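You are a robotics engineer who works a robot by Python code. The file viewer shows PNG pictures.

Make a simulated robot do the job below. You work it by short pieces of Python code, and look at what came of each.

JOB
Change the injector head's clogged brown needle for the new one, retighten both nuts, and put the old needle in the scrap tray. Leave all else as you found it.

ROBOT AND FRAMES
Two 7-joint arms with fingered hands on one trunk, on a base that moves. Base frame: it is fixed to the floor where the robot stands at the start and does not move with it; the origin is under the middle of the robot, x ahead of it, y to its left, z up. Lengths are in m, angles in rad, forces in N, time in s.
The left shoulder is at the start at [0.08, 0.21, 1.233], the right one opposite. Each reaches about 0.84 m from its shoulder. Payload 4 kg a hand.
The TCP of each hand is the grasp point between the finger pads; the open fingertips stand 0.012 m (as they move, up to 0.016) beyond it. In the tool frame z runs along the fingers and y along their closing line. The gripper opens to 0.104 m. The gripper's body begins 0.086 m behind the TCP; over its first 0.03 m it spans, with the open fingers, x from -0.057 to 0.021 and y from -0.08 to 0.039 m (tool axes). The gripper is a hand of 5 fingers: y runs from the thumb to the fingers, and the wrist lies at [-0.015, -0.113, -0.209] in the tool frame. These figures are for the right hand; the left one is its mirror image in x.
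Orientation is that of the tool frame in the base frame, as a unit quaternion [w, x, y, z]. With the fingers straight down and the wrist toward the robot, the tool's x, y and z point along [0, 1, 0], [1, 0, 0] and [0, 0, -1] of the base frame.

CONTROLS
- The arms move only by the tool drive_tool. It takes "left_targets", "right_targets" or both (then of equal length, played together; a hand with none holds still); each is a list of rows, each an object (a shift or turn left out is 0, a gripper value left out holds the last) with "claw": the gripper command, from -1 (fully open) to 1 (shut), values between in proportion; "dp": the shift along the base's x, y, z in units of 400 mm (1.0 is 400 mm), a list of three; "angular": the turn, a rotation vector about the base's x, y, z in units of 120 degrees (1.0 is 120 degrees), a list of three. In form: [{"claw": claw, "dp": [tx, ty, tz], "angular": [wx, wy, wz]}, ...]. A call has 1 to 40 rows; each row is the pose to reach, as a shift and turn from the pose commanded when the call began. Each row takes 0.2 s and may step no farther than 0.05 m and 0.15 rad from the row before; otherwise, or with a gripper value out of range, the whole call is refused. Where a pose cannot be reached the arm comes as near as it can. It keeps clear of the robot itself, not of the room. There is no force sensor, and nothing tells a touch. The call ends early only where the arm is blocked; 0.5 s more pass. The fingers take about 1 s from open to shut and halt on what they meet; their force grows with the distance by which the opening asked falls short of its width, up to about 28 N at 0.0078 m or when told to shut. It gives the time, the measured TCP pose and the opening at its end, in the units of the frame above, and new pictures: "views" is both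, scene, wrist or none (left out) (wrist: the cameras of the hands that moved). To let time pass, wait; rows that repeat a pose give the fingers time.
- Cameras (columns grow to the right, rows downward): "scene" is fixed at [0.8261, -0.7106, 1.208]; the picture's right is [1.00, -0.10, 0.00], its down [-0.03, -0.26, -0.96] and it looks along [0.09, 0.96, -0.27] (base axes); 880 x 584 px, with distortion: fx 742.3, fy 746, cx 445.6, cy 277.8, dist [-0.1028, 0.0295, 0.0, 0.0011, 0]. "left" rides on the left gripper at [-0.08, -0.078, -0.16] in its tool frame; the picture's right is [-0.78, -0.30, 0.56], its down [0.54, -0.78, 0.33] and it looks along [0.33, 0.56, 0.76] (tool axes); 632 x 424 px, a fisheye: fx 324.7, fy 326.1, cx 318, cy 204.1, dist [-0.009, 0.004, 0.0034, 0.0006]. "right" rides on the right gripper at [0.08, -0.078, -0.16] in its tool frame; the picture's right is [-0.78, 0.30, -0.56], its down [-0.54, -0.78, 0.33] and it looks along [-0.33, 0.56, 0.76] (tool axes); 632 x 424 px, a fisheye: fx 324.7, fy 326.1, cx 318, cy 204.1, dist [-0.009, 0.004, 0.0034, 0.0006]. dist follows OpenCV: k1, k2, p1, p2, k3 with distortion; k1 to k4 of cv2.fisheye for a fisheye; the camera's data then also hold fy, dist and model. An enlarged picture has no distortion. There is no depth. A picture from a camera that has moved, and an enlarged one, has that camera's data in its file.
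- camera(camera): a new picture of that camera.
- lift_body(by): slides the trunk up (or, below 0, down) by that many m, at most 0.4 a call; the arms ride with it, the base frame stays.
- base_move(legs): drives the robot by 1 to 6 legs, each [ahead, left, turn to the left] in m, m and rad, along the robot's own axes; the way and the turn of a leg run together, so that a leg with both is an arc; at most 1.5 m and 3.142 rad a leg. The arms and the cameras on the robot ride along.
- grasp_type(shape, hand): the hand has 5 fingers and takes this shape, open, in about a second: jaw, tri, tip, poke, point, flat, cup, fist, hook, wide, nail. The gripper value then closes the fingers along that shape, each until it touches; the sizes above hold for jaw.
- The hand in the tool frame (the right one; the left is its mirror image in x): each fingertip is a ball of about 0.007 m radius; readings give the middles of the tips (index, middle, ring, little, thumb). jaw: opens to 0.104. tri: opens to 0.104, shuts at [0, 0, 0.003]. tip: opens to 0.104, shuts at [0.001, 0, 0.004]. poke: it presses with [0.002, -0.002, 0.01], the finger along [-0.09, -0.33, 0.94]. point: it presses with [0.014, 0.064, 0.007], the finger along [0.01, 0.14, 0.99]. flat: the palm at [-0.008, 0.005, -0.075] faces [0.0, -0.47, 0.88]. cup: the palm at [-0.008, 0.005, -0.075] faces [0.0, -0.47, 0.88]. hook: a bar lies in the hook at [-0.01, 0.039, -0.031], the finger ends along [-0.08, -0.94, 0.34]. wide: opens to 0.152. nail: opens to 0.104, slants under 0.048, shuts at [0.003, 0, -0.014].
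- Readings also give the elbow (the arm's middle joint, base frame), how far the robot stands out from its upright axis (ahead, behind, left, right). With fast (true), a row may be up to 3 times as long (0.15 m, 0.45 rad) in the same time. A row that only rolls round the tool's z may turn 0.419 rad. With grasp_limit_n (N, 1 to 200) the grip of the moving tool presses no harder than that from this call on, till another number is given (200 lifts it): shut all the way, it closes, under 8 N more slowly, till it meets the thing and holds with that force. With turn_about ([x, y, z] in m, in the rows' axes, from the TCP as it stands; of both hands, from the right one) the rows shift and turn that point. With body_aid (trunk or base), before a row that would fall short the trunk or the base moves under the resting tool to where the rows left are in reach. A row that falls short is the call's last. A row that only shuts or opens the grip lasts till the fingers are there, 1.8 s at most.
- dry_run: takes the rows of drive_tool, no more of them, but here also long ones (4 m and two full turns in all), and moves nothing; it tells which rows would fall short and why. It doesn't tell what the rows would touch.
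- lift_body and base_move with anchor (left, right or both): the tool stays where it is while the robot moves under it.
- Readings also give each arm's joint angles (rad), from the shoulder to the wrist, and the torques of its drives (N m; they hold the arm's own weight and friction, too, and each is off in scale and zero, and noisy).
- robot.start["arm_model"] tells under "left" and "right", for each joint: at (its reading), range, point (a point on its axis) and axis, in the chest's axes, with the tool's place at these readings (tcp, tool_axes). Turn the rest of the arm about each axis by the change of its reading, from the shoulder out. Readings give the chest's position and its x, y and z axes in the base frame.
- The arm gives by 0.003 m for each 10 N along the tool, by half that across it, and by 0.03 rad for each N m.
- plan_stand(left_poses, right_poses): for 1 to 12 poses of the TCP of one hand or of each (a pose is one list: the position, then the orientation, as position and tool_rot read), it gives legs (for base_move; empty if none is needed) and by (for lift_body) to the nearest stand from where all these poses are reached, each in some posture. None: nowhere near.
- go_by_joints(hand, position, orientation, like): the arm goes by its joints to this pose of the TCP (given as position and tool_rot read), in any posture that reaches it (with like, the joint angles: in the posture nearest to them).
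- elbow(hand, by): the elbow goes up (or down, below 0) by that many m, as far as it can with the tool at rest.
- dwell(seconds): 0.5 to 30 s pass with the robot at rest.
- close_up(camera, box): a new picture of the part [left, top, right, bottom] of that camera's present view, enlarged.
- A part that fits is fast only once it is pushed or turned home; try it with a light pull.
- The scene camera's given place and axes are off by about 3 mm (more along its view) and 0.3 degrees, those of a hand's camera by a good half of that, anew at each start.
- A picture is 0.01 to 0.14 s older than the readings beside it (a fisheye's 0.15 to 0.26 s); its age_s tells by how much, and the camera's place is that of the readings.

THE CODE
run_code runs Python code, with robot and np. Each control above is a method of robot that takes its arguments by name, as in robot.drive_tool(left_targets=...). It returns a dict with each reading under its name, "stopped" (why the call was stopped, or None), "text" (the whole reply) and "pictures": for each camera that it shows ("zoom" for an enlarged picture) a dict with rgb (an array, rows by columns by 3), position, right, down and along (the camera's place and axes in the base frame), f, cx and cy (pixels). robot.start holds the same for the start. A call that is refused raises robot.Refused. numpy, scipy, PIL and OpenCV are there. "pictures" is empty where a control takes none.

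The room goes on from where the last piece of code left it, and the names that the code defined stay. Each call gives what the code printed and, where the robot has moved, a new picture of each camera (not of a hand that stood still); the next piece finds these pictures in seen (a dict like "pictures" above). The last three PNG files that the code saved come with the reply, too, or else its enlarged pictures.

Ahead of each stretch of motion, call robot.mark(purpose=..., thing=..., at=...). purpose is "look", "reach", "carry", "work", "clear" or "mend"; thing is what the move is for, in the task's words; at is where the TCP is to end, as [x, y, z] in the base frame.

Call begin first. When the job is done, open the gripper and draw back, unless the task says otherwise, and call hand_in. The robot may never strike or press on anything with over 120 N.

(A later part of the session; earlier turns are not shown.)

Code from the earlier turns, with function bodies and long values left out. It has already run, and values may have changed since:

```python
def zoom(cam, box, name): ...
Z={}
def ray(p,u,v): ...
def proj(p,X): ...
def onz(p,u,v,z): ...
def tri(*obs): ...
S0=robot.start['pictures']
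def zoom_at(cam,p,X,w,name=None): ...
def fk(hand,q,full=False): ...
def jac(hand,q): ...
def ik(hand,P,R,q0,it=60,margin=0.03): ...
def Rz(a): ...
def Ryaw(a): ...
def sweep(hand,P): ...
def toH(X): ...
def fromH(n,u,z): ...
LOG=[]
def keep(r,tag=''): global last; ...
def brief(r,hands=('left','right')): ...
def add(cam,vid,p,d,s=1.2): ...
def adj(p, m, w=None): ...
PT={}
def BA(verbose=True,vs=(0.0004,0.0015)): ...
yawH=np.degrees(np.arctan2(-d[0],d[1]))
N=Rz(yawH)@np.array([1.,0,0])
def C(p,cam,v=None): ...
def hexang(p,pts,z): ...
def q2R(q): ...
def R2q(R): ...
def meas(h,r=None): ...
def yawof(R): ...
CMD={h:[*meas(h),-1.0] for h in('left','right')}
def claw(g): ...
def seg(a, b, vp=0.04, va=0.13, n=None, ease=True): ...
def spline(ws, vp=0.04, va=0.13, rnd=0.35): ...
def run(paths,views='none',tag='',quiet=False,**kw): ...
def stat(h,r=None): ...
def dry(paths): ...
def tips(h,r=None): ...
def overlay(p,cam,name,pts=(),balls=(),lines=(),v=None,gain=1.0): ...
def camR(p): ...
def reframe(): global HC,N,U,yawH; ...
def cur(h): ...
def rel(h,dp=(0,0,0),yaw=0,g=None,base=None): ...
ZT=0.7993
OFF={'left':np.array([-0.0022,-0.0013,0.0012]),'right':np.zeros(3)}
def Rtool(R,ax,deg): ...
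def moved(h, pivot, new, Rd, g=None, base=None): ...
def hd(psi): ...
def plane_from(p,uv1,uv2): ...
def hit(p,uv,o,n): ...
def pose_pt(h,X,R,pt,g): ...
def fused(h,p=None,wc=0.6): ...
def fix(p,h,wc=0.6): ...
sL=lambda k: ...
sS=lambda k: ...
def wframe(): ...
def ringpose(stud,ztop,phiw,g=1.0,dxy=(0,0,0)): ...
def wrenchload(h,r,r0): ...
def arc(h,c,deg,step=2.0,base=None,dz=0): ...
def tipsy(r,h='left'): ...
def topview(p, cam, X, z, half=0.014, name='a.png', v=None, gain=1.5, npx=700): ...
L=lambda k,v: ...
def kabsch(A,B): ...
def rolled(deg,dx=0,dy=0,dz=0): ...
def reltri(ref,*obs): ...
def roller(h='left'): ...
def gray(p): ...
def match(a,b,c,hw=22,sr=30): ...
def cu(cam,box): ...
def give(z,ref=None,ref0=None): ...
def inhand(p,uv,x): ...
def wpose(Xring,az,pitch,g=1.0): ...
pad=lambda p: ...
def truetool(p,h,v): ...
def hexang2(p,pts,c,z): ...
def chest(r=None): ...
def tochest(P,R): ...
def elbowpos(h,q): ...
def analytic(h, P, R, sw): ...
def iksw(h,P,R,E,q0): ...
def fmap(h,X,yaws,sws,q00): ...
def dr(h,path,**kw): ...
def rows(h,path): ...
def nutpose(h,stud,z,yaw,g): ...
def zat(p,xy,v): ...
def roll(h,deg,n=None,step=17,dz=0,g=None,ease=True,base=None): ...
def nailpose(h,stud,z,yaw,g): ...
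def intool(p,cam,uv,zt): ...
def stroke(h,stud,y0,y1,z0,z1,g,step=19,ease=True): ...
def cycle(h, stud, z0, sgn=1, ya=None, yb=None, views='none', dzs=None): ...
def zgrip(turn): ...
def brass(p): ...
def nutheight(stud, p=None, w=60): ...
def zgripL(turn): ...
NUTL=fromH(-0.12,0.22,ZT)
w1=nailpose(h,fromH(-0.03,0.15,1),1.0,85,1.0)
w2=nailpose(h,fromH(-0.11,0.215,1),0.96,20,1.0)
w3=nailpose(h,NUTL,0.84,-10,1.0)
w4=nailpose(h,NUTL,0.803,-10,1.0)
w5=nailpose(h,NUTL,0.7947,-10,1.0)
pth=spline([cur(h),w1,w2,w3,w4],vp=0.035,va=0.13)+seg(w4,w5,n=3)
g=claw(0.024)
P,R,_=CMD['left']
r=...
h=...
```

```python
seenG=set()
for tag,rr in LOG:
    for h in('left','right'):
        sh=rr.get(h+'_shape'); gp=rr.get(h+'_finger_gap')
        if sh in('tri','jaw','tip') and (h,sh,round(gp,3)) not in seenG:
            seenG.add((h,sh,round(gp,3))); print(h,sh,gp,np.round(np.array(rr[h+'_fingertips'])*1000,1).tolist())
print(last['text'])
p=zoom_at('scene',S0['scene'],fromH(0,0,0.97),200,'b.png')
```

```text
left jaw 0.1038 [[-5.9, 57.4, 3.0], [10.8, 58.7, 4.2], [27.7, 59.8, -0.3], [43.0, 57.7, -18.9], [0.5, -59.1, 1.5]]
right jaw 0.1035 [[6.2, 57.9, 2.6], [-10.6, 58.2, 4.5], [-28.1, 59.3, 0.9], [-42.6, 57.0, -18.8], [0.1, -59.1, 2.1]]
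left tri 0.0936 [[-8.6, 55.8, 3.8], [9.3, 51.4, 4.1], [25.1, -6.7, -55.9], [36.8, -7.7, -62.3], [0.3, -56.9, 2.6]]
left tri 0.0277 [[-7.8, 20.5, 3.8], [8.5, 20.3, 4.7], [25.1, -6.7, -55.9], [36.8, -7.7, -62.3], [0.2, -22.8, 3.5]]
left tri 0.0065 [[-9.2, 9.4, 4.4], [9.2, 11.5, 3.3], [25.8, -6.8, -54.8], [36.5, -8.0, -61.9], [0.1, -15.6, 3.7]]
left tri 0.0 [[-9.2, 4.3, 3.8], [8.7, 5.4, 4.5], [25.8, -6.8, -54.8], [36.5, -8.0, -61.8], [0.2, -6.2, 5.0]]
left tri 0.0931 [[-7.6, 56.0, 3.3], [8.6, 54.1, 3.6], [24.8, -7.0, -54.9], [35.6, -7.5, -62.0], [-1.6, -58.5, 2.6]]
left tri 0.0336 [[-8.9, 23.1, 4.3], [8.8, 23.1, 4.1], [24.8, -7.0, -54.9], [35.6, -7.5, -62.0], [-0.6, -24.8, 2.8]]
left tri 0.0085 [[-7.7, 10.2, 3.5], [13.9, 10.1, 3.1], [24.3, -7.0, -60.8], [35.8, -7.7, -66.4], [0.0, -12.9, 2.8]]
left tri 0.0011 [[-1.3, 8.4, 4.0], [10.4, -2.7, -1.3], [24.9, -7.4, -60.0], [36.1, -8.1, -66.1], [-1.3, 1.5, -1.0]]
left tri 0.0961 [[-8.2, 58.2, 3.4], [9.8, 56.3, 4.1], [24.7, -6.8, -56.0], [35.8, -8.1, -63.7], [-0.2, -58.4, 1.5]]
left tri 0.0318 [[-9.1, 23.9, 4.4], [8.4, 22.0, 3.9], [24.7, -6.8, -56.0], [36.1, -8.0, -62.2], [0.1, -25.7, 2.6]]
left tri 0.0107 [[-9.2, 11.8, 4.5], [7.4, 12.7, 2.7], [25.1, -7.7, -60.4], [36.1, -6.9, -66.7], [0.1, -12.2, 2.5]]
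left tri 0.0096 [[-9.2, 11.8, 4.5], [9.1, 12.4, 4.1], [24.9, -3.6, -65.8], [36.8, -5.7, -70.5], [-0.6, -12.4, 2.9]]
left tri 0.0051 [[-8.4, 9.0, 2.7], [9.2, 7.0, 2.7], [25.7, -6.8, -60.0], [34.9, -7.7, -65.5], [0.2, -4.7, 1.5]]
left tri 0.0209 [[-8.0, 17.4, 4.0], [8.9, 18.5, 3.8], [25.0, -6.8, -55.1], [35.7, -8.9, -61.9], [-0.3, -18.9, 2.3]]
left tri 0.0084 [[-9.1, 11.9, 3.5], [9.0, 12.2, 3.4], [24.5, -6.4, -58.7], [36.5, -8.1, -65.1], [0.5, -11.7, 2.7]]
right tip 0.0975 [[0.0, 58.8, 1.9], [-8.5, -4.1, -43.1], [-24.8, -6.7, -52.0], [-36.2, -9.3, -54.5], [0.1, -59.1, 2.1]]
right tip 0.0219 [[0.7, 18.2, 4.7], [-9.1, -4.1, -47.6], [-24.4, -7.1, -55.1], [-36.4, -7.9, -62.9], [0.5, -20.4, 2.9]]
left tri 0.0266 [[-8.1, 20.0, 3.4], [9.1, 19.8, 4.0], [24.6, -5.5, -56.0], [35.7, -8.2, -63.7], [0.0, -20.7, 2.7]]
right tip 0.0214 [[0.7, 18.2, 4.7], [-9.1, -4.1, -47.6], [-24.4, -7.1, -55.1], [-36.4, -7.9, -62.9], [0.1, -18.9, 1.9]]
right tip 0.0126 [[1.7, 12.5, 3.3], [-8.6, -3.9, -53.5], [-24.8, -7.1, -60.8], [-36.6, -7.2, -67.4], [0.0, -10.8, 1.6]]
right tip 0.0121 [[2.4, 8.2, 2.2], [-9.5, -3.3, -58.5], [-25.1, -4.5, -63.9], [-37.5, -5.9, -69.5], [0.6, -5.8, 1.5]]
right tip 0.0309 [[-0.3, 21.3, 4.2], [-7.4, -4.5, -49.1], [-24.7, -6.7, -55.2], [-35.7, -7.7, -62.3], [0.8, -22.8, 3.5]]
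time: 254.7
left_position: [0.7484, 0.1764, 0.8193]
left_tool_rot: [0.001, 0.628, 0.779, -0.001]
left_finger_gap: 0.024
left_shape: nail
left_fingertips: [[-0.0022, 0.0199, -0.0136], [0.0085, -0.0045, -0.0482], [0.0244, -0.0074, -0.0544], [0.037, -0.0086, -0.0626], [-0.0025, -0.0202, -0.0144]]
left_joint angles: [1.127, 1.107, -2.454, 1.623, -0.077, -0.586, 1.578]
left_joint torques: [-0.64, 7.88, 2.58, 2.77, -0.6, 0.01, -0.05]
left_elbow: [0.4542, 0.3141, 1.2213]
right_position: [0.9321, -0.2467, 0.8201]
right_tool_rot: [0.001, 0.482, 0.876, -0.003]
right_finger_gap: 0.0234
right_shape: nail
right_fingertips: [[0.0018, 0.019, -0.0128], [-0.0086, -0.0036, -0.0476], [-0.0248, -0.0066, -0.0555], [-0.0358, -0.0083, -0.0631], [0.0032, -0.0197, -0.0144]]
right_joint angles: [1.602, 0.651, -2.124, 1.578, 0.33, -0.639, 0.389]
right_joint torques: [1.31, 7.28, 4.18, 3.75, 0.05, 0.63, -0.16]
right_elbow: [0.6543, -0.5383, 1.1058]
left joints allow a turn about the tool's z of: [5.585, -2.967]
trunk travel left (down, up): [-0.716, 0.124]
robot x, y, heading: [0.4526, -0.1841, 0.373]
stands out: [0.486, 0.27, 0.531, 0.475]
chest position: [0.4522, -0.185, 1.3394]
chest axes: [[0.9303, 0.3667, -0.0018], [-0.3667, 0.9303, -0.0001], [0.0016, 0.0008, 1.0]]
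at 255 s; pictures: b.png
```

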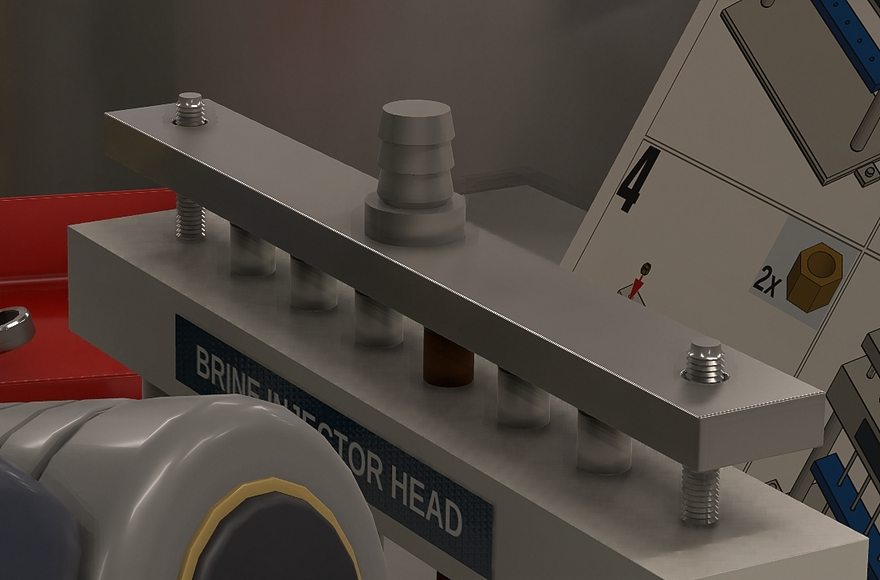

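```python
h='right'
BARC=(PT['sL']+PT['sR'])/2; print(toH(BARC), np.degrees(np.arctan2(*(PT['sL']-PT['sR'])[[1,0]]))-90, yawH)
def tp(h,xyz,yaw,g): return (np.array(xyz,float)-OFF[h],Ryaw(yawH+yaw),g)
g=CMD[h][2]
w1=tp(h,fromH(-0.11,-0.22,0.98),8,g)
w2=tp(h,fromH(-0.05,-0.10,1.05),3,g)
w3=tp(h,[BARC[0],BARC[1],1.035],0,g)
pth=spline([cur(h),w1,w2,w3],vp=0.042,va=0.13,rnd=0.5)
print(len(pth),dr(h,pth)); print(np.round([toH(p[0]) for p in pth],3))
robot.mark(purpose='reach',thing='clamp bar',at=[float(BARC[0]),float(BARC[1]),0.981])
r=run({h:pth})
r=keep(robot.grasp_type(shape='tri',hand=h)); CMD[h][2]=-1
stat(h); print(r['right_joint angles'],toH(r['right_elbow']))
p=zoom_at('scene',S0['scene'],fromH(0,0,0.99),200,'b.png')
```

```text
[0.     0.     0.9883] 22.555818422470793 22.55581842247079
13 every row is in reach
[[-0.111 -0.237  0.828]
 [-0.11  -0.234  0.855]
 [-0.11  -0.23   0.894]
 [-0.109 -0.225  0.934]
 [-0.105 -0.215  0.969]
 [-0.095 -0.193  0.995]
 [-0.08  -0.164  1.012]
 [-0.064 -0.133  1.031]
 [-0.048 -0.101  1.043]
 [-0.031 -0.067  1.045]
 [-0.014 -0.032  1.04 ]
 [-0.002 -0.008  1.036]
 [ 0.002  0.     1.035]]
t258.3 right H [-0.0002  0.0001  1.0348] yawH 0.1 err mm [-2.  -0.9 -0. ] deg [-0.13  0.22  0.13] gap 0.0234
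t259.2 right H [-0.0004  0.      1.0349] yawH 0.1 err mm [-2.1 -1.   0.1] deg [-0.19  0.13  0.13] gap 0.0987
[0.209, 0.932, -1.225, 1.539, 0.328, -1.511, 1.045] [-0.2346 -0.2808  1.1584]
at 259 s; pictures: scene, right, b.png
```

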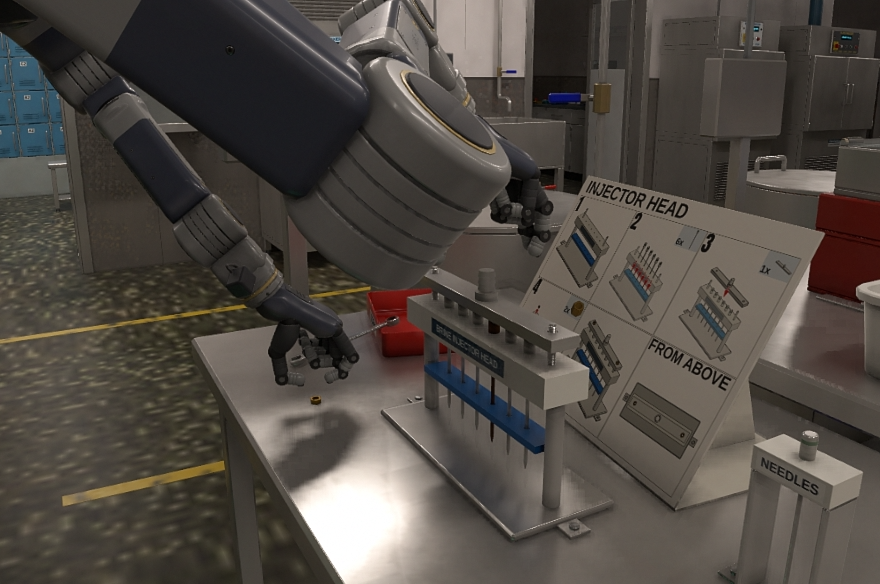

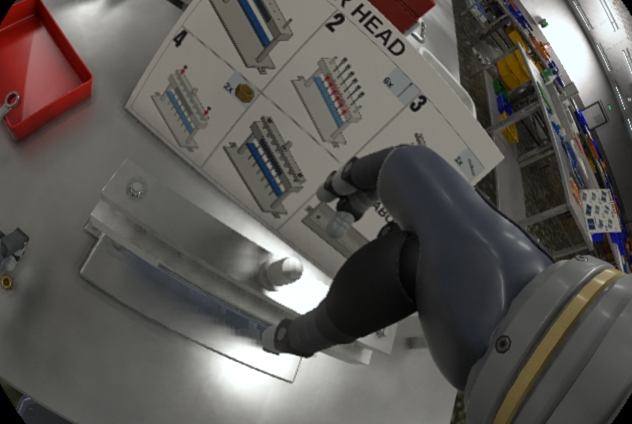

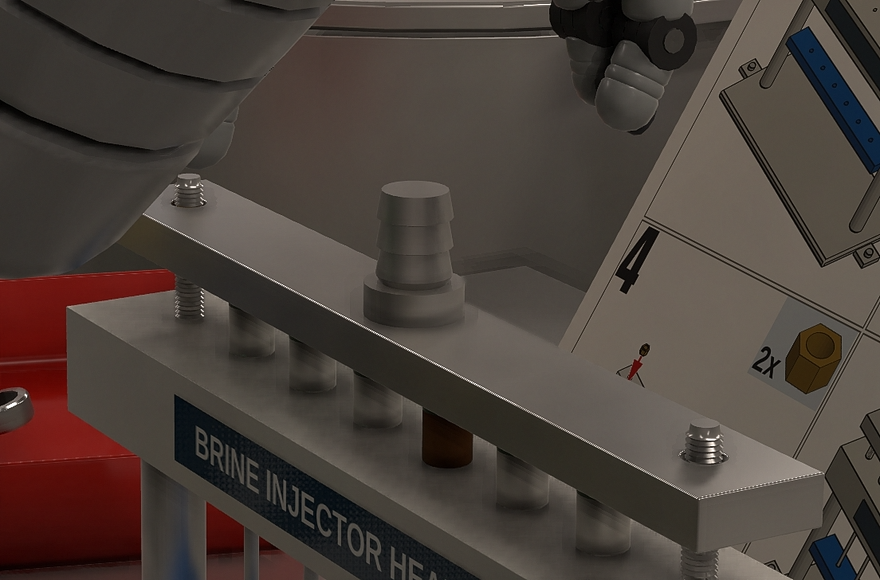

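```python
p=fix(cu('right',[80,130,360,410]),'right'); Z['b1']=p
overlay(p,'right','a.png',pts=[PT['sL'],PT['sR'],PT['barb']],lines=[[PT['barFL'],PT['barFR'],PT['barBR'],PT['barBL'],PT['barFL']]])
print([toH(PT[k]) for k in('barFL','barFR','barBR','barBL')])
```

```text
[array([-0.0159,  0.1346,  0.9812]), array([-0.0157, -0.1348,  0.9803]), array([ 0.0156, -0.1348,  0.9803]), array([0.0157, 0.1348, 0.9808])]
at 259 s; pictures: a.png
```

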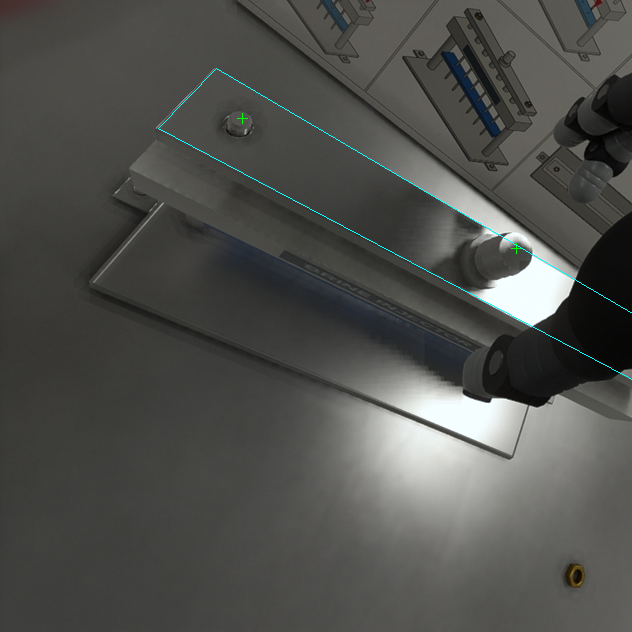

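```python
h='right'
G=tp(h,np.r_[(BARC+0.0008*N)[:2],0.9806],0,claw(0.048))
pth=seg(cur(h),G,n=6)
pth=[(P,R,g) for (P,R,_),g in zip(pth,np.linspace(-1,G[2],6)[[1,2,3,4,5,5]])]
r=run({h:pth})
print(tipsy(r,h)); tq0=np.array(r['right_joint torques'])
r=run({h:[(G[0],G[1],1.0)]},grasp_limit_n=20,views='wrist')
print(np.round(np.array(r['right_fingertips'])*1000,1).tolist()); tq1=np.array(r['right_joint torques']); print(tq0,tq1)
Z['b2']=fix(zoom('right',[255,205,355,305],'a.png'),'right')
Z['b2s']=zoom_at('scene',S0['scene'],fromH(0,0,0.99),200,'b.png')
Z['b2w']=fix(r['pictures']['right'],'right'); BARGRIP=cur(h)
Z['b2L']=fix(zoom_at('right',C(Z['b2w'],'right'),PT['sL'],70,'c.png'),'right')
```

```text
t260.9 right H [0.0003 0.0003 0.9806] yawH 0.1 err mm [-2.4 -0.8  0.2] deg [-0.19  0.13  0.13] gap 0.052
[[8.5, 33.3, 4.0], [-9.5, 32.2, 3.9], [0.1, -33.3, 3.1]]
t262.6 right H [0.0001 0.0004 0.9804] yawH 0.1 err mm [-2.6 -0.8  0. ] deg [-0.19  0.13  0.13] gap 0.0256
[[8.3, 19.9, 3.7], [-9.1, 20.0, 4.0], [-24.9, -7.5, -59.7], [-35.4, -8.1, -66.2], [0.0, -21.9, 2.6]]
[ 1.23 13.02  4.9   2.78 -0.46  0.24 -0.14] [ 0.99 13.26  5.14  2.61 -0.49  0.38 -0.16]
at 263 s; pictures: scene, right, a.png, b.png, c.png
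```

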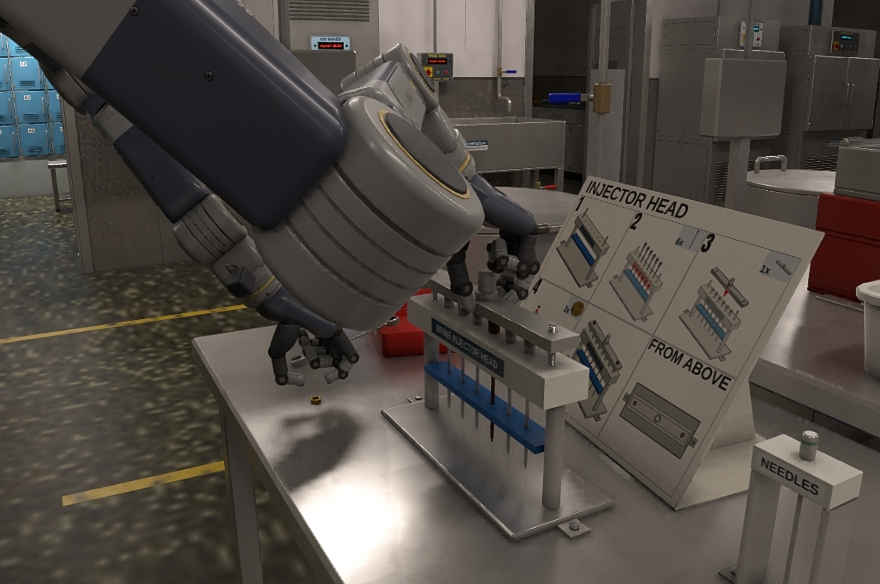

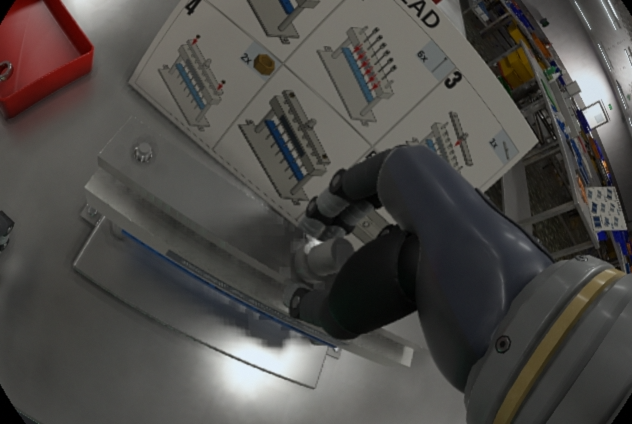

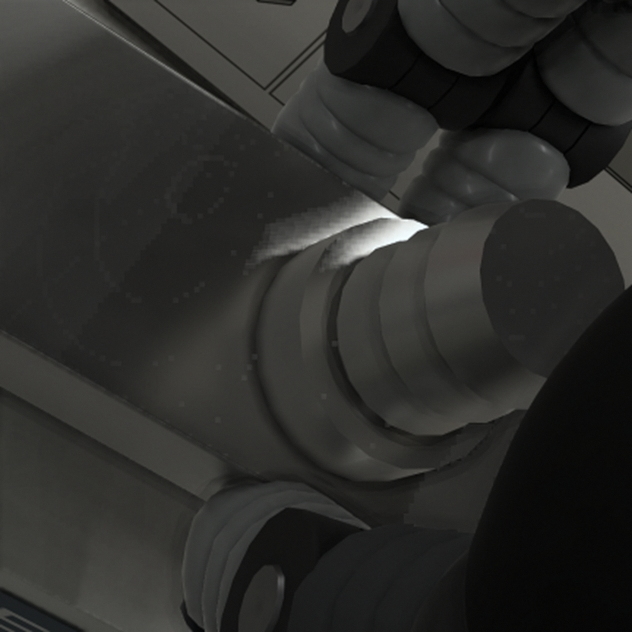

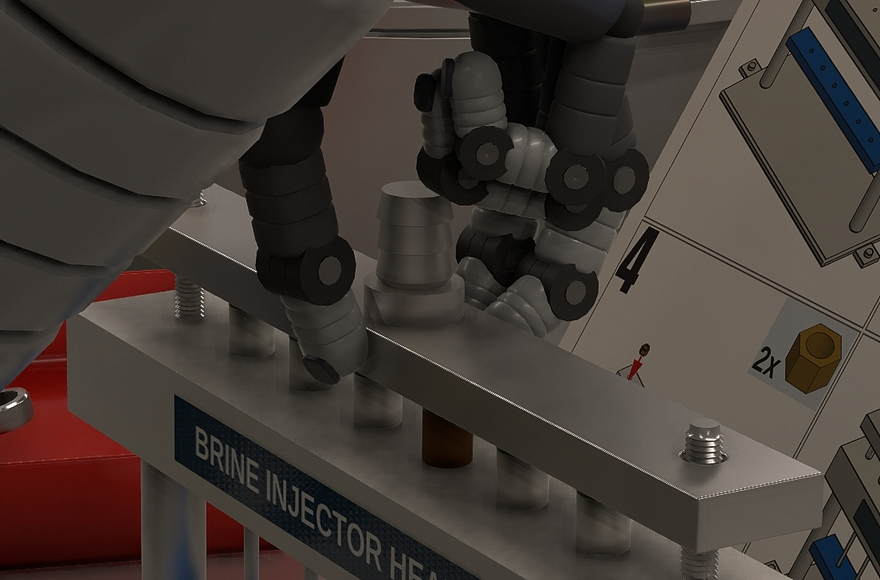

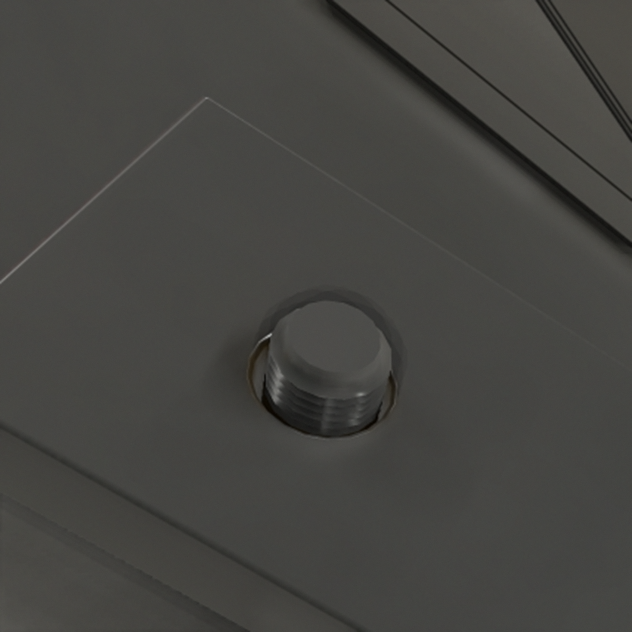

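```python
h='right'
robot.mark(purpose='carry',thing='clamp bar',at=[float(x) for x in fromH(-0.13,-0.03,0.8115)])
r=run({h:[rel(h,(0,0,z)) for z in(0.002,0.0045,0.007,0.010)]},views='wrist')
print(np.round(np.array(r['right_fingertips'])*1000,1).tolist()); print(r['right_joint torques'])
Z['b3s']=zoom_at('scene',S0['scene'],fromH(0,0,0.99),200,'b.png')
Z['b3L']=fix(zoom_at('right',C(Z['b2w'],'right'),PT['sL'],70,'c.png'),'right')
```

```text
t263.9 right H [ 0.0011 -0.0006  0.9902] yawH 0.1 err mm [-1.3 -1.3 -0.2] deg [-0.19  0.13  0.13] gap 0.0241
[[9.5, 19.9, 3.8], [-9.1, 20.0, 4.0], [-24.8, -5.4, -66.4], [-37.5, -5.8, -70.9], [0.0, -21.9, 2.6]]
[1.72, 16.28, 7.15, 4.54, -1.27, 0.79, -0.11]
at 264 s; pictures: scene, right, b.png, c.png
```

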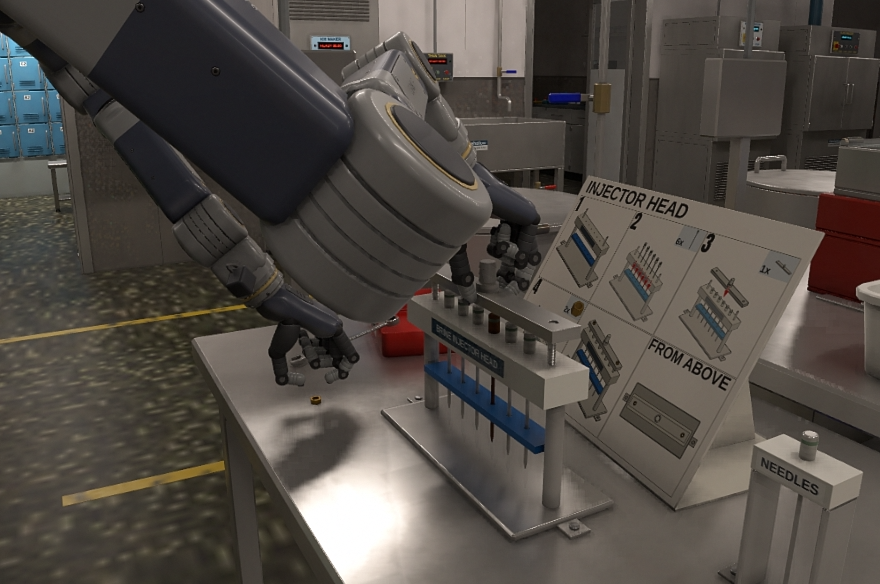

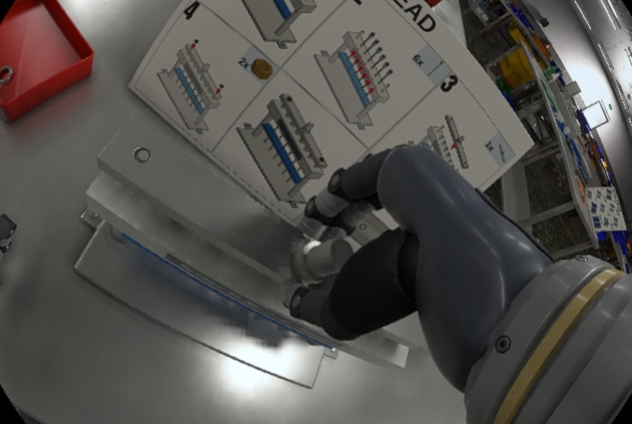

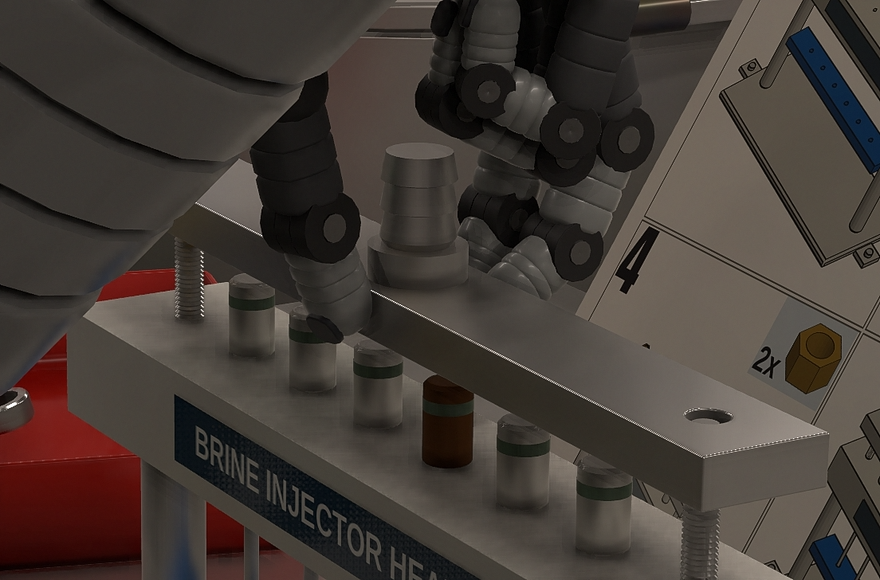

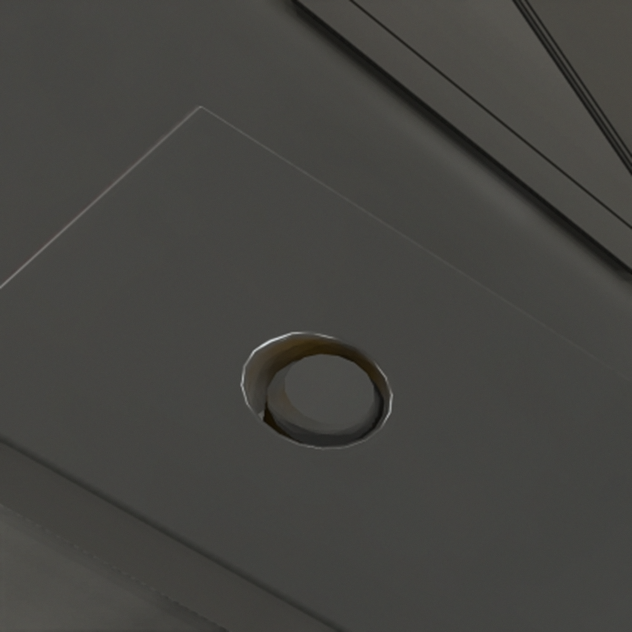

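```python
h='right'
r=run({h:[rel(h,(0,0,z)) for z in(0.003,0.007,0.011,0.0145,0.016)]},views='wrist')
print(np.round(np.array(r['right_fingertips'])*1000,1).tolist()); print(r['right_joint torques'])
Z['b4s']=zoom_at('scene',S0['scene'],fromH(0,0,0.99),200,'b.png')
Z['b4R']=zoom_at('scene',S0['scene'],PT['sR'],70,'a.png')
Z['b4L']=fix(zoom_at('right',C(Z['b2w'],'right'),PT['sL'],70,'c.png'),'right'); BARUP=cur(h)
```

```text
t265.2 right H [0.0004 0.0015 1.0063] yawH 0.1 err mm [-2.8  0.3 -0.1] deg [-0.19  0.13  0.13] gap 0.0241
[[9.5, 19.9, 3.8], [-9.1, 20.0, 4.0], [-24.8, -5.4, -66.4], [-37.5, -5.8, -70.9], [0.0, -21.9, 2.6]]
[1.3, 16.86, 7.08, 4.45, -1.17, 0.71, -0.1]
at 265 s; pictures: scene, right, b.png, a.png, c.png
```

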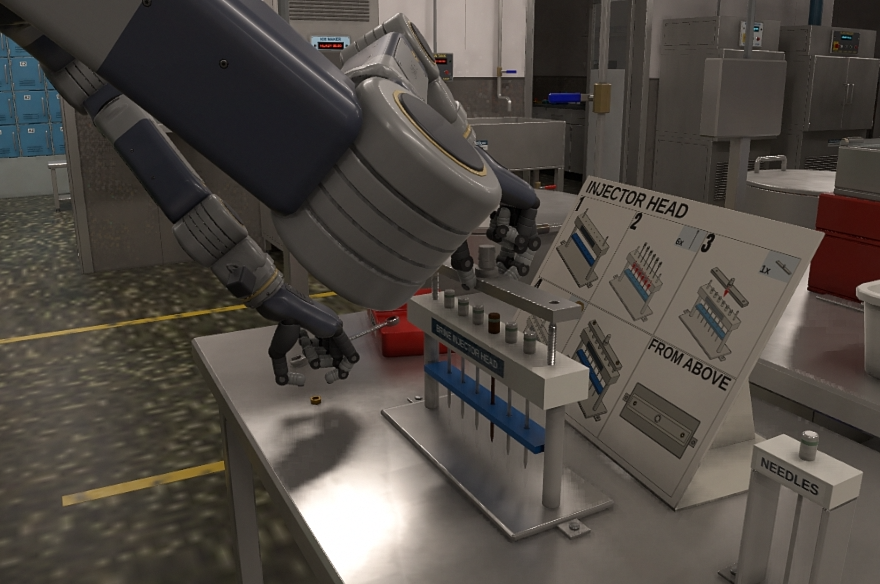

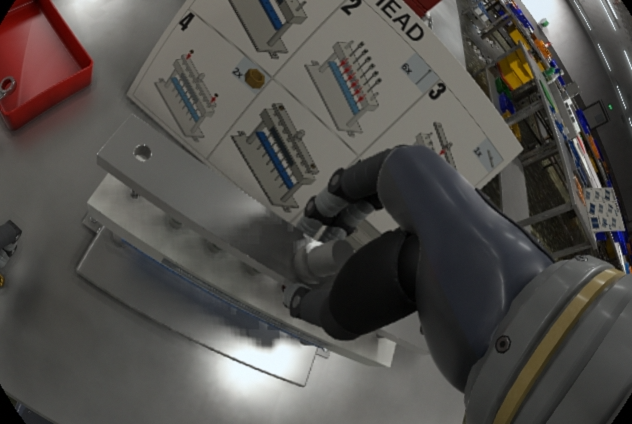

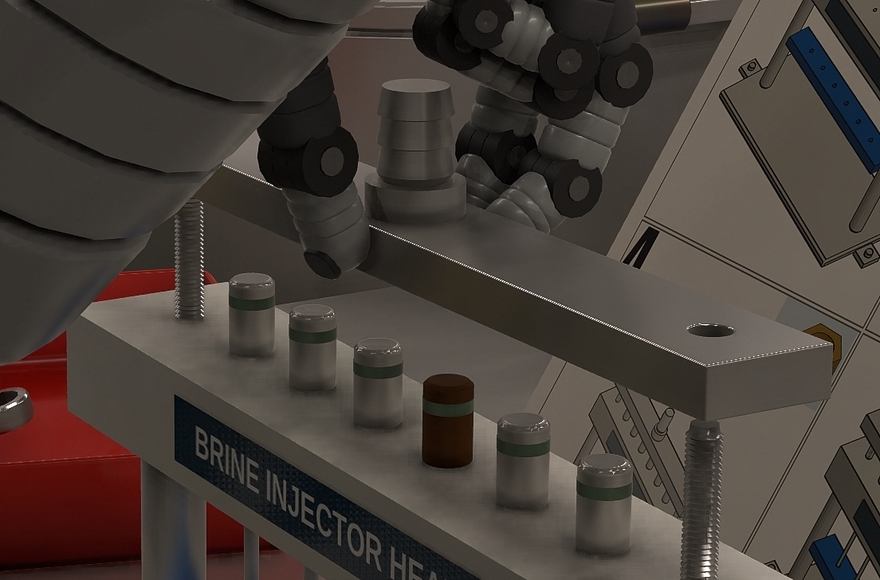

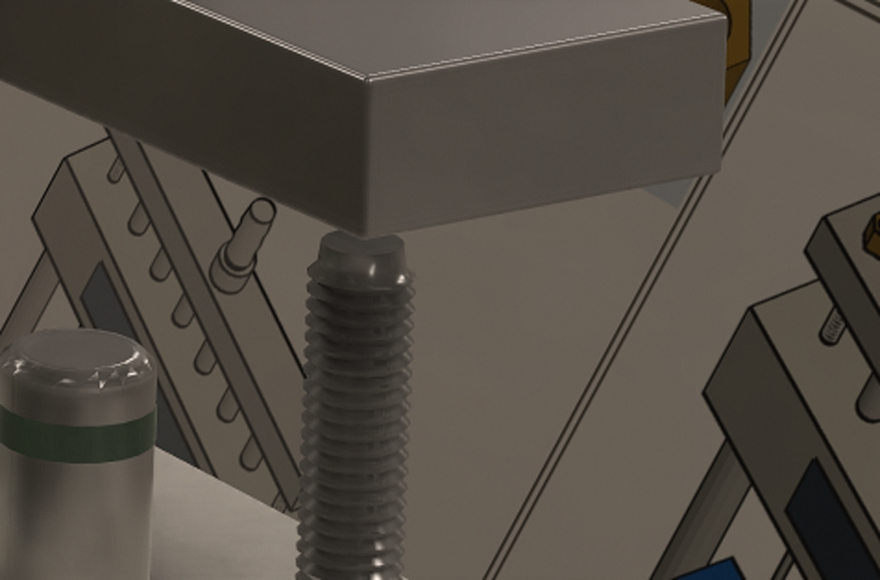

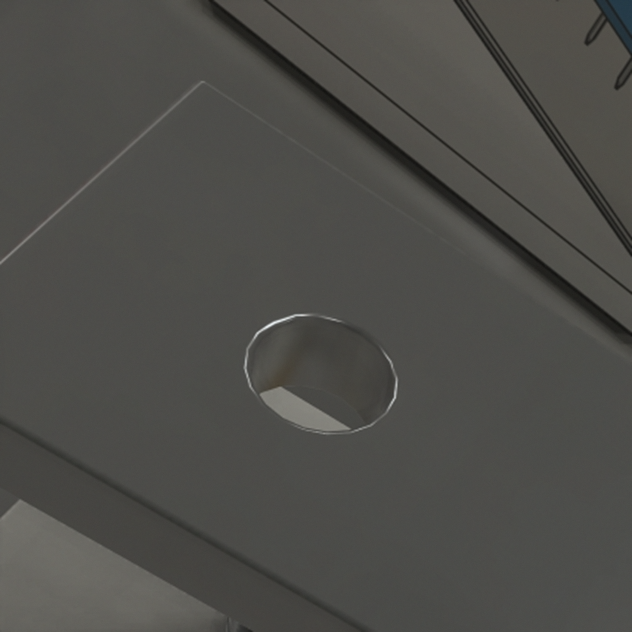

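```python
h='right'
BT=fromH(-0.135,-0.03,0.8112)
w1=tp(h,fromH(-0.03,-0.005,1.018),0,1.0)
w2=tp(h,fromH(-0.115,-0.025,0.99),0,1.0)
w3=tp(h,fromH(-0.135,-0.03,0.90),0,1.0)
w4=tp(h,fromH(-0.135,-0.03,0.822),0,1.0)
w5=tp(h,BT,0,1.0)
pth=spline([cur(h),w1,w2,w3,w4],vp=0.028,va=0.13,rnd=0.6)+seg(w4,w5,n=4)
print(len(pth),dr(h,pth)); print(np.round([toH(p[0]+OFF[h]) for p in pth],3))
r=run({h:pth},views='wrist'); print(r['right_joint torques'],toH(r['right_elbow']))
Z['b5L']=fix(zoom_at('right',C(Z['b2w'],'right'),PT['sL'],70,'c.png'),'right')
```

```text
18 every row is in reach
[[-0.004 -0.001  1.008]
 [-0.017 -0.003  1.012]
 [-0.039 -0.007  1.012]
 [-0.063 -0.013  1.007]
 [-0.088 -0.019  0.999]
 [-0.106 -0.023  0.987]
 [-0.119 -0.026  0.967]
 [-0.126 -0.028  0.942]
 [-0.131 -0.029  0.918]
 [-0.134 -0.03   0.892]
 [-0.135 -0.03   0.865]
 [-0.135 -0.03   0.841]
 [-0.135 -0.03   0.827]
 [-0.135 -0.03   0.822]
 [-0.135 -0.03   0.82 ]
 [-0.135 -0.03   0.817]
 [-0.135 -0.03   0.813]
 [-0.135 -0.03   0.811]]
t269.1 right H [-0.1345 -0.0297  0.8122] yawH 0.1 err mm [-1.5 -0.4  1.2] deg [-0.13  0.22  0.13] gap 0.0239
[0.91, 7.59, 4.98, 5.18, -1.04, 0.13, -0.17] [-0.3565 -0.3214  1.0757]
at 269 s; pictures: scene, right, c.png
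```

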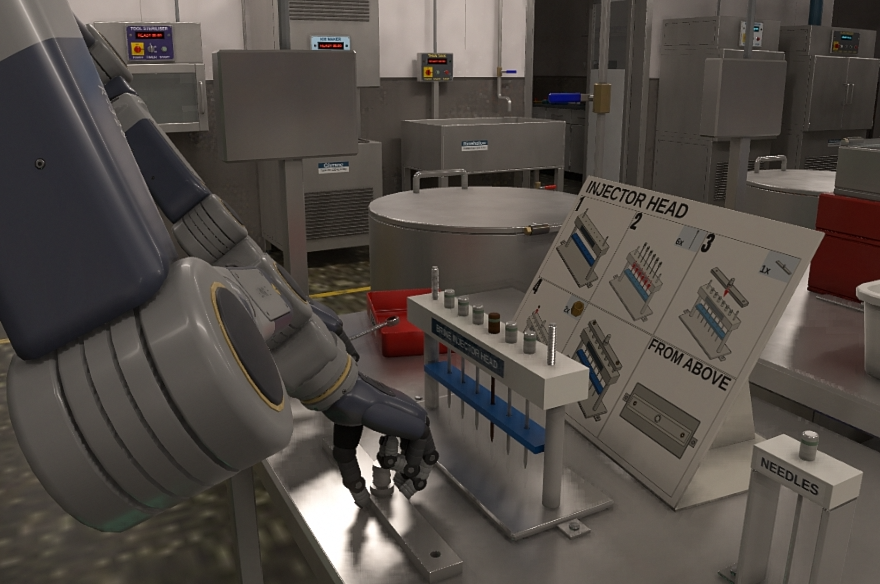

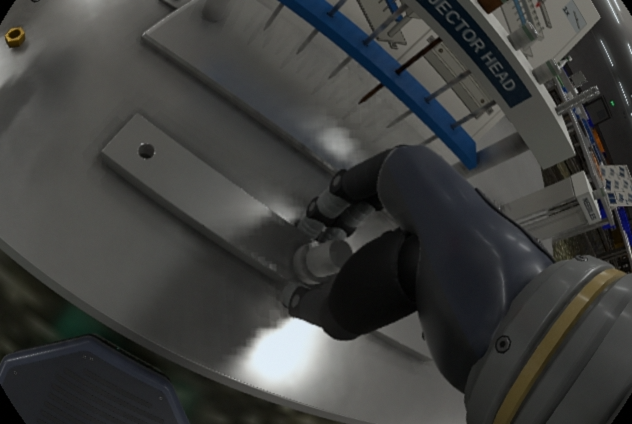

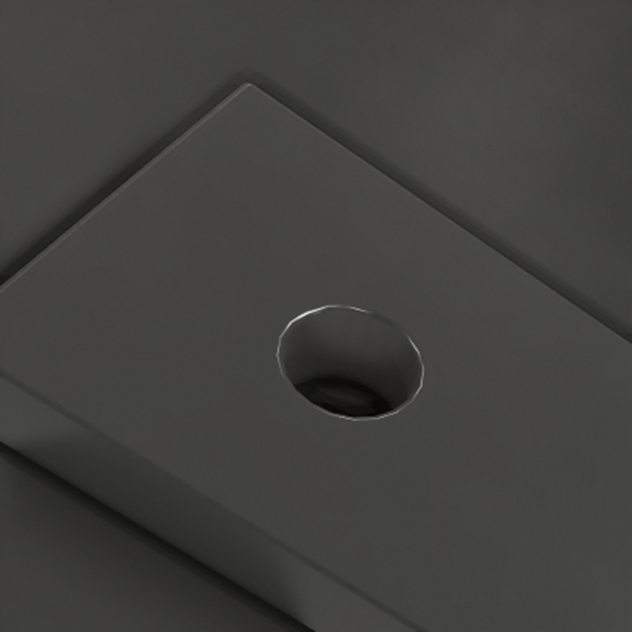

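```python
p=zoom_at('scene',S0['scene'],fromH(-0.135,-0.09,0.81),200,'a.png')
Z['n0']=zoom('scene',[400,255,600,475],'b.png')
Z['nn0']=zoom('scene',[720,410,880,584],'c.png')
print(Z['n0']['rgb'].shape)
```

```text
(580, 880, 3)
at 269 s; pictures: a.png, b.png, c.png
```

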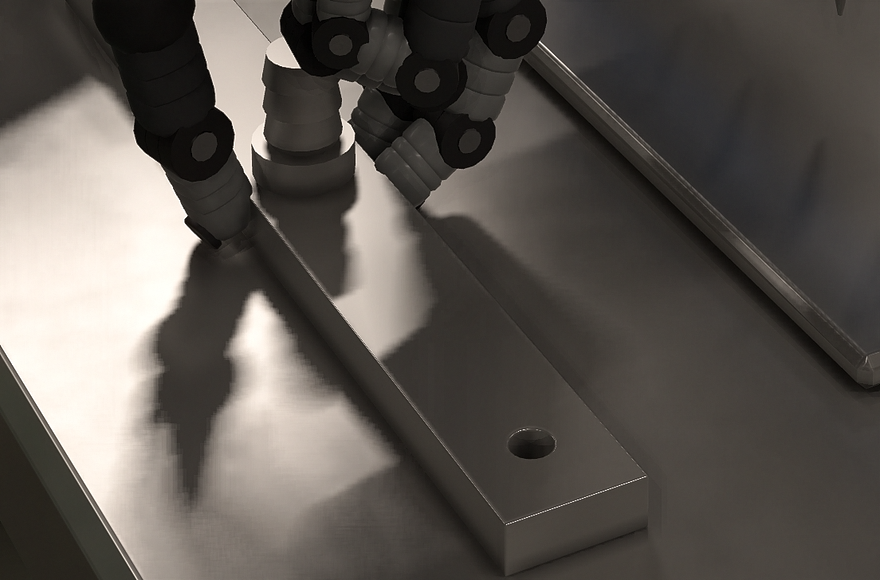

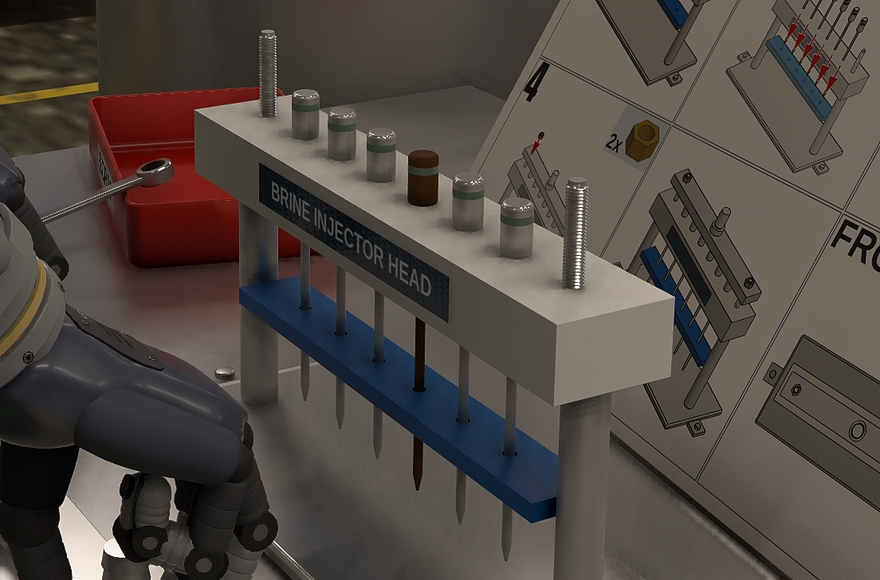

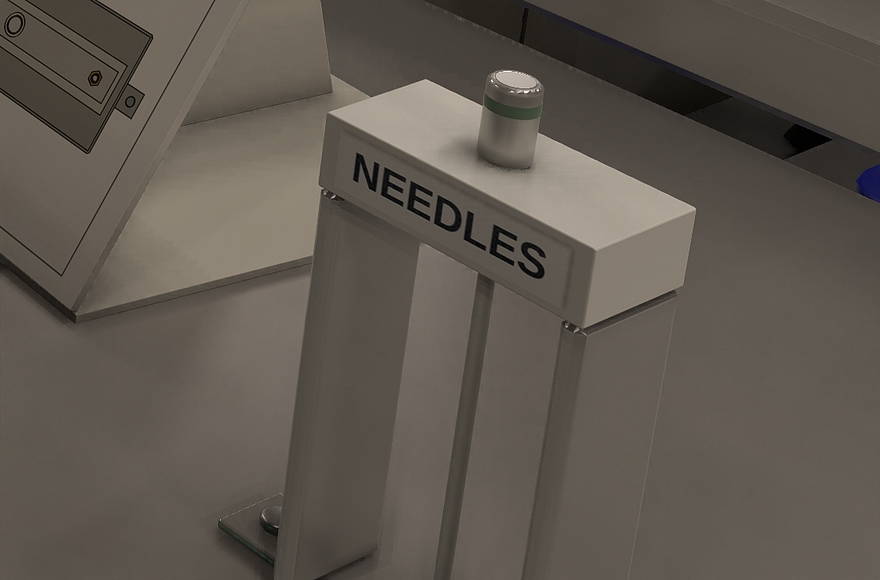

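```python
BR=fromH(0,-0.015,0.9686)
p=zoom_at('scene',S0['scene'],fromH(0,-0.015,0.95),110)
overlay(p,'scene','a.png',pts=[fromH(0,u,0.9686) for u in(-0.075,-0.045,-0.015,0.015,0.045)]+[fromH(0,-0.015,0.949)],gain=1.5)
p=zoom_at('scene',S0['scene'],fromH(0,-0.015,0.86),140)
overlay(p,'scene','b.png',pts=[fromH(0,-0.015,z) for z in(0.82,0.825,0.83,0.87,0.875,0.88)],gain=1.8)
print(toH(PT['new']),[toH(PT[k]) for k in('stBL','stBR','stFL','stFR')])
NEW=PT['new'].copy()
h='right'; g=claw(0.048); P,R,_=CMD[h]; BARDOWN=cur(h)
a=(P,R,g)
pr=[a]+spline([a,rel(h,(0,0,0.075),g=g),tp(h,fromH(-0.11,-0.20,0.97),0,g),tp(h,fromH(0.0,-0.31,1.01),0,claw(0.035)),tp(h,np.r_[NEW[:2],0.985],0,claw(0.032))],vp=0.04,rnd=0.5)
print(len(pr),dr(h,pr)); print(np.round([toH(p[0]+OFF[h]) for p in pr],3))
h='left'; g=CMD[h][2]
pl=[cur(h)]*2+spline([cur(h),tp(h,fromH(-0.115,0.21,0.97),-8,g),tp(h,fromH(-0.055,0.08,1.03),-3,g),tp(h,np.r_[BR[:2],1.0],0,g)],vp=0.036,rnd=0.5)
print(len(pl),dr(h,pl)); print(np.round([toH(p[0]+OFF[h]) for p in pl],3))
print(robot.dry_run(left_targets=rows(h,[pl[-1],tp(h,np.r_[BR[:2],0.965],0,g),tp(h,np.r_[BR[:2],1.12],0,g)]))['text'])
```

```text
[ 0.08   -0.3305  0.9528] [array([ 0.0978, -0.2963,  0.9329]), array([ 0.0977, -0.3655,  0.9325]), array([ 0.0623, -0.2958,  0.9327]), array([ 0.0622, -0.3654,  0.9325])]
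17 every row is in reach
[[-0.135 -0.03   0.811]
 [-0.135 -0.03   0.819]
 [-0.135 -0.03   0.845]
 [-0.134 -0.037  0.876]
 [-0.131 -0.059  0.9  ]
 [-0.126 -0.092  0.917]
 [-0.121 -0.126  0.933]
 [-0.116 -0.159  0.95 ]
 [-0.108 -0.19   0.965]
 [-0.09  -0.219  0.977]
 [-0.065 -0.245  0.986]
 [-0.039 -0.271  0.996]
 [-0.013 -0.295  1.004]
 [ 0.017 -0.313  1.003]
 [ 0.049 -0.323  0.995]
 [ 0.072 -0.329  0.987]
 [ 0.08  -0.331  0.985]]
16 every row is in reach
[[-0.118  0.223  0.82 ]
 [-0.118  0.223  0.82 ]
 [-0.118  0.222  0.828]
 [-0.118  0.22   0.854]
 [-0.117  0.217  0.888]
 [-0.116  0.214  0.923]
 [-0.114  0.207  0.956]
 [-0.105  0.188  0.979]
 [-0.092  0.161  0.993]
 [-0.078  0.131  1.007]
 [-0.065  0.101  1.02 ]
 [-0.049  0.071  1.024]
 [-0.033  0.041  1.018]
 [-0.016  0.013  1.009]
 [-0.004 -0.008  1.002]
 [ 0.    -0.015  1.   ]]
every row is in reach
left fingertips at the last pose, as now bent (base frame): [[0.969, 0.008, 1.134], [0.943, 0.009, 1.168], [0.934, 0.022, 1.175], [0.928, 0.033, 1.182], [0.932, -0.008, 1.135]]
at 269 s; pictures: scene, a.png, b.png
```

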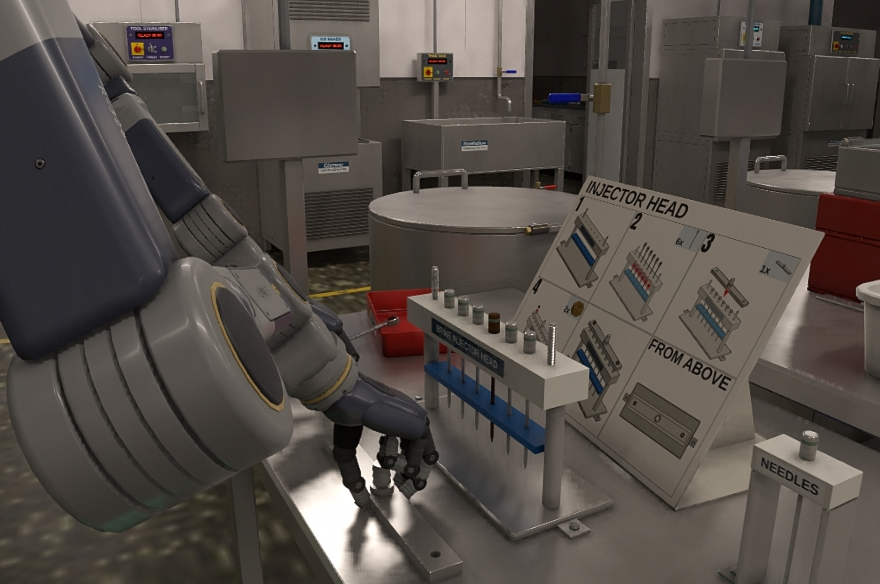

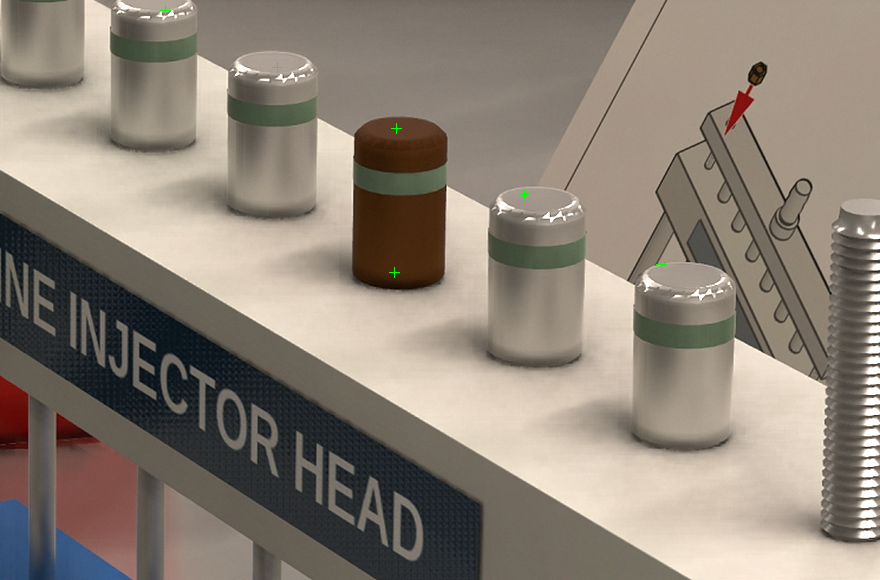

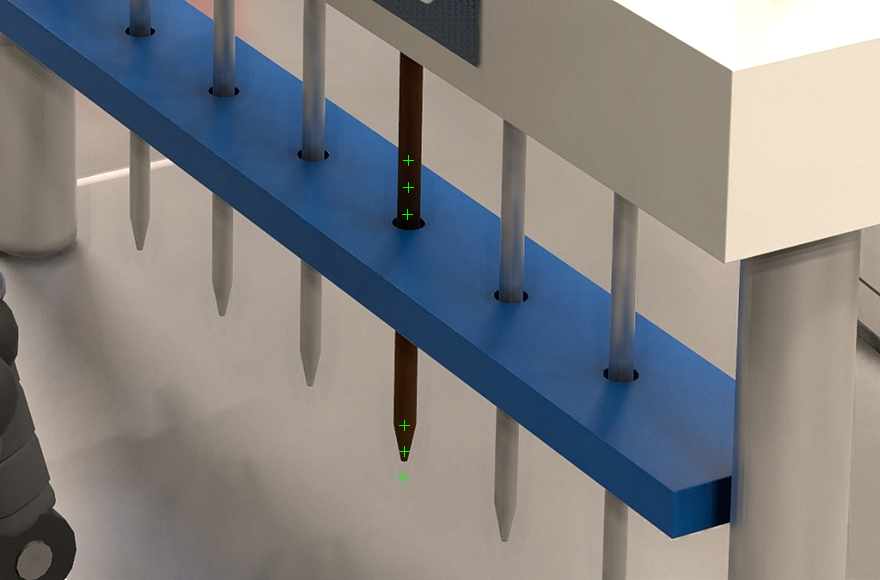

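```python
BR=fromH(0,-0.016,0.9686)
h='left'; g=CMD[h][2]
pl=[cur(h)]*2+spline([cur(h),tp(h,fromH(-0.115,0.21,0.97),-8,g),tp(h,fromH(-0.055,0.08,1.03),-3,g),tp(h,np.r_[BR[:2],1.0],0,g)],vp=0.033,rnd=0.5)
robot.mark(purpose='clear',thing='clamp bar',at=[float(x) for x in fromH(-0.135,-0.03,0.88)])
r=run({'right':pr[:1]})
robot.mark(purpose='reach',thing='brown needle (left hand) and new needle (right hand)',at=[float(BR[0]),float(BR[1]),0.965])
r=run({'left':pl[2:],'right':pr[1:]})
r=keep(robot.grasp_type(shape='tip',hand='left')); CMD['left'][2]=-1
print(r['left_joint angles'],r['right_joint angles'],toH(r['left_elbow']),toH(r['right_elbow']))
Z['n1l']=fix(zoom('left',[290,215,410,335],'a.png'),'left')
Z['n1r']=fix(zoom('right',[222,215,342,335],'b.png'),'right')
```

```text
t270.6 right H [-0.1348 -0.03    0.8121] yawH 0.1 err mm [-1.7 -0.8  1.1] deg [-0.1   0.06  0.13] gap 0.0524
t275.0 left H [-0.0007 -0.0137  1.0004] yawH 0.0 err mm [-4.   0.8  1.7] deg [-0.22 -0.13  0.03] gap 0.024
t275.0 right H [ 0.0785 -0.3293  0.9861] yawH 0.1 err mm [-3.6 -0.3  1.3] deg [0.03 0.25 0.13] gap 0.0324
[0.194, 1.45, -1.913, 1.492, 0.771, -1.162, 1.623] [0.949, 1.246, -1.658, 1.243, 1.021, -0.785, 0.443] [-0.1587  0.2808  1.3113] [-0.3117 -0.455   1.2478]
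at 276 s; pictures: scene, right, left, a.png, b.png
```

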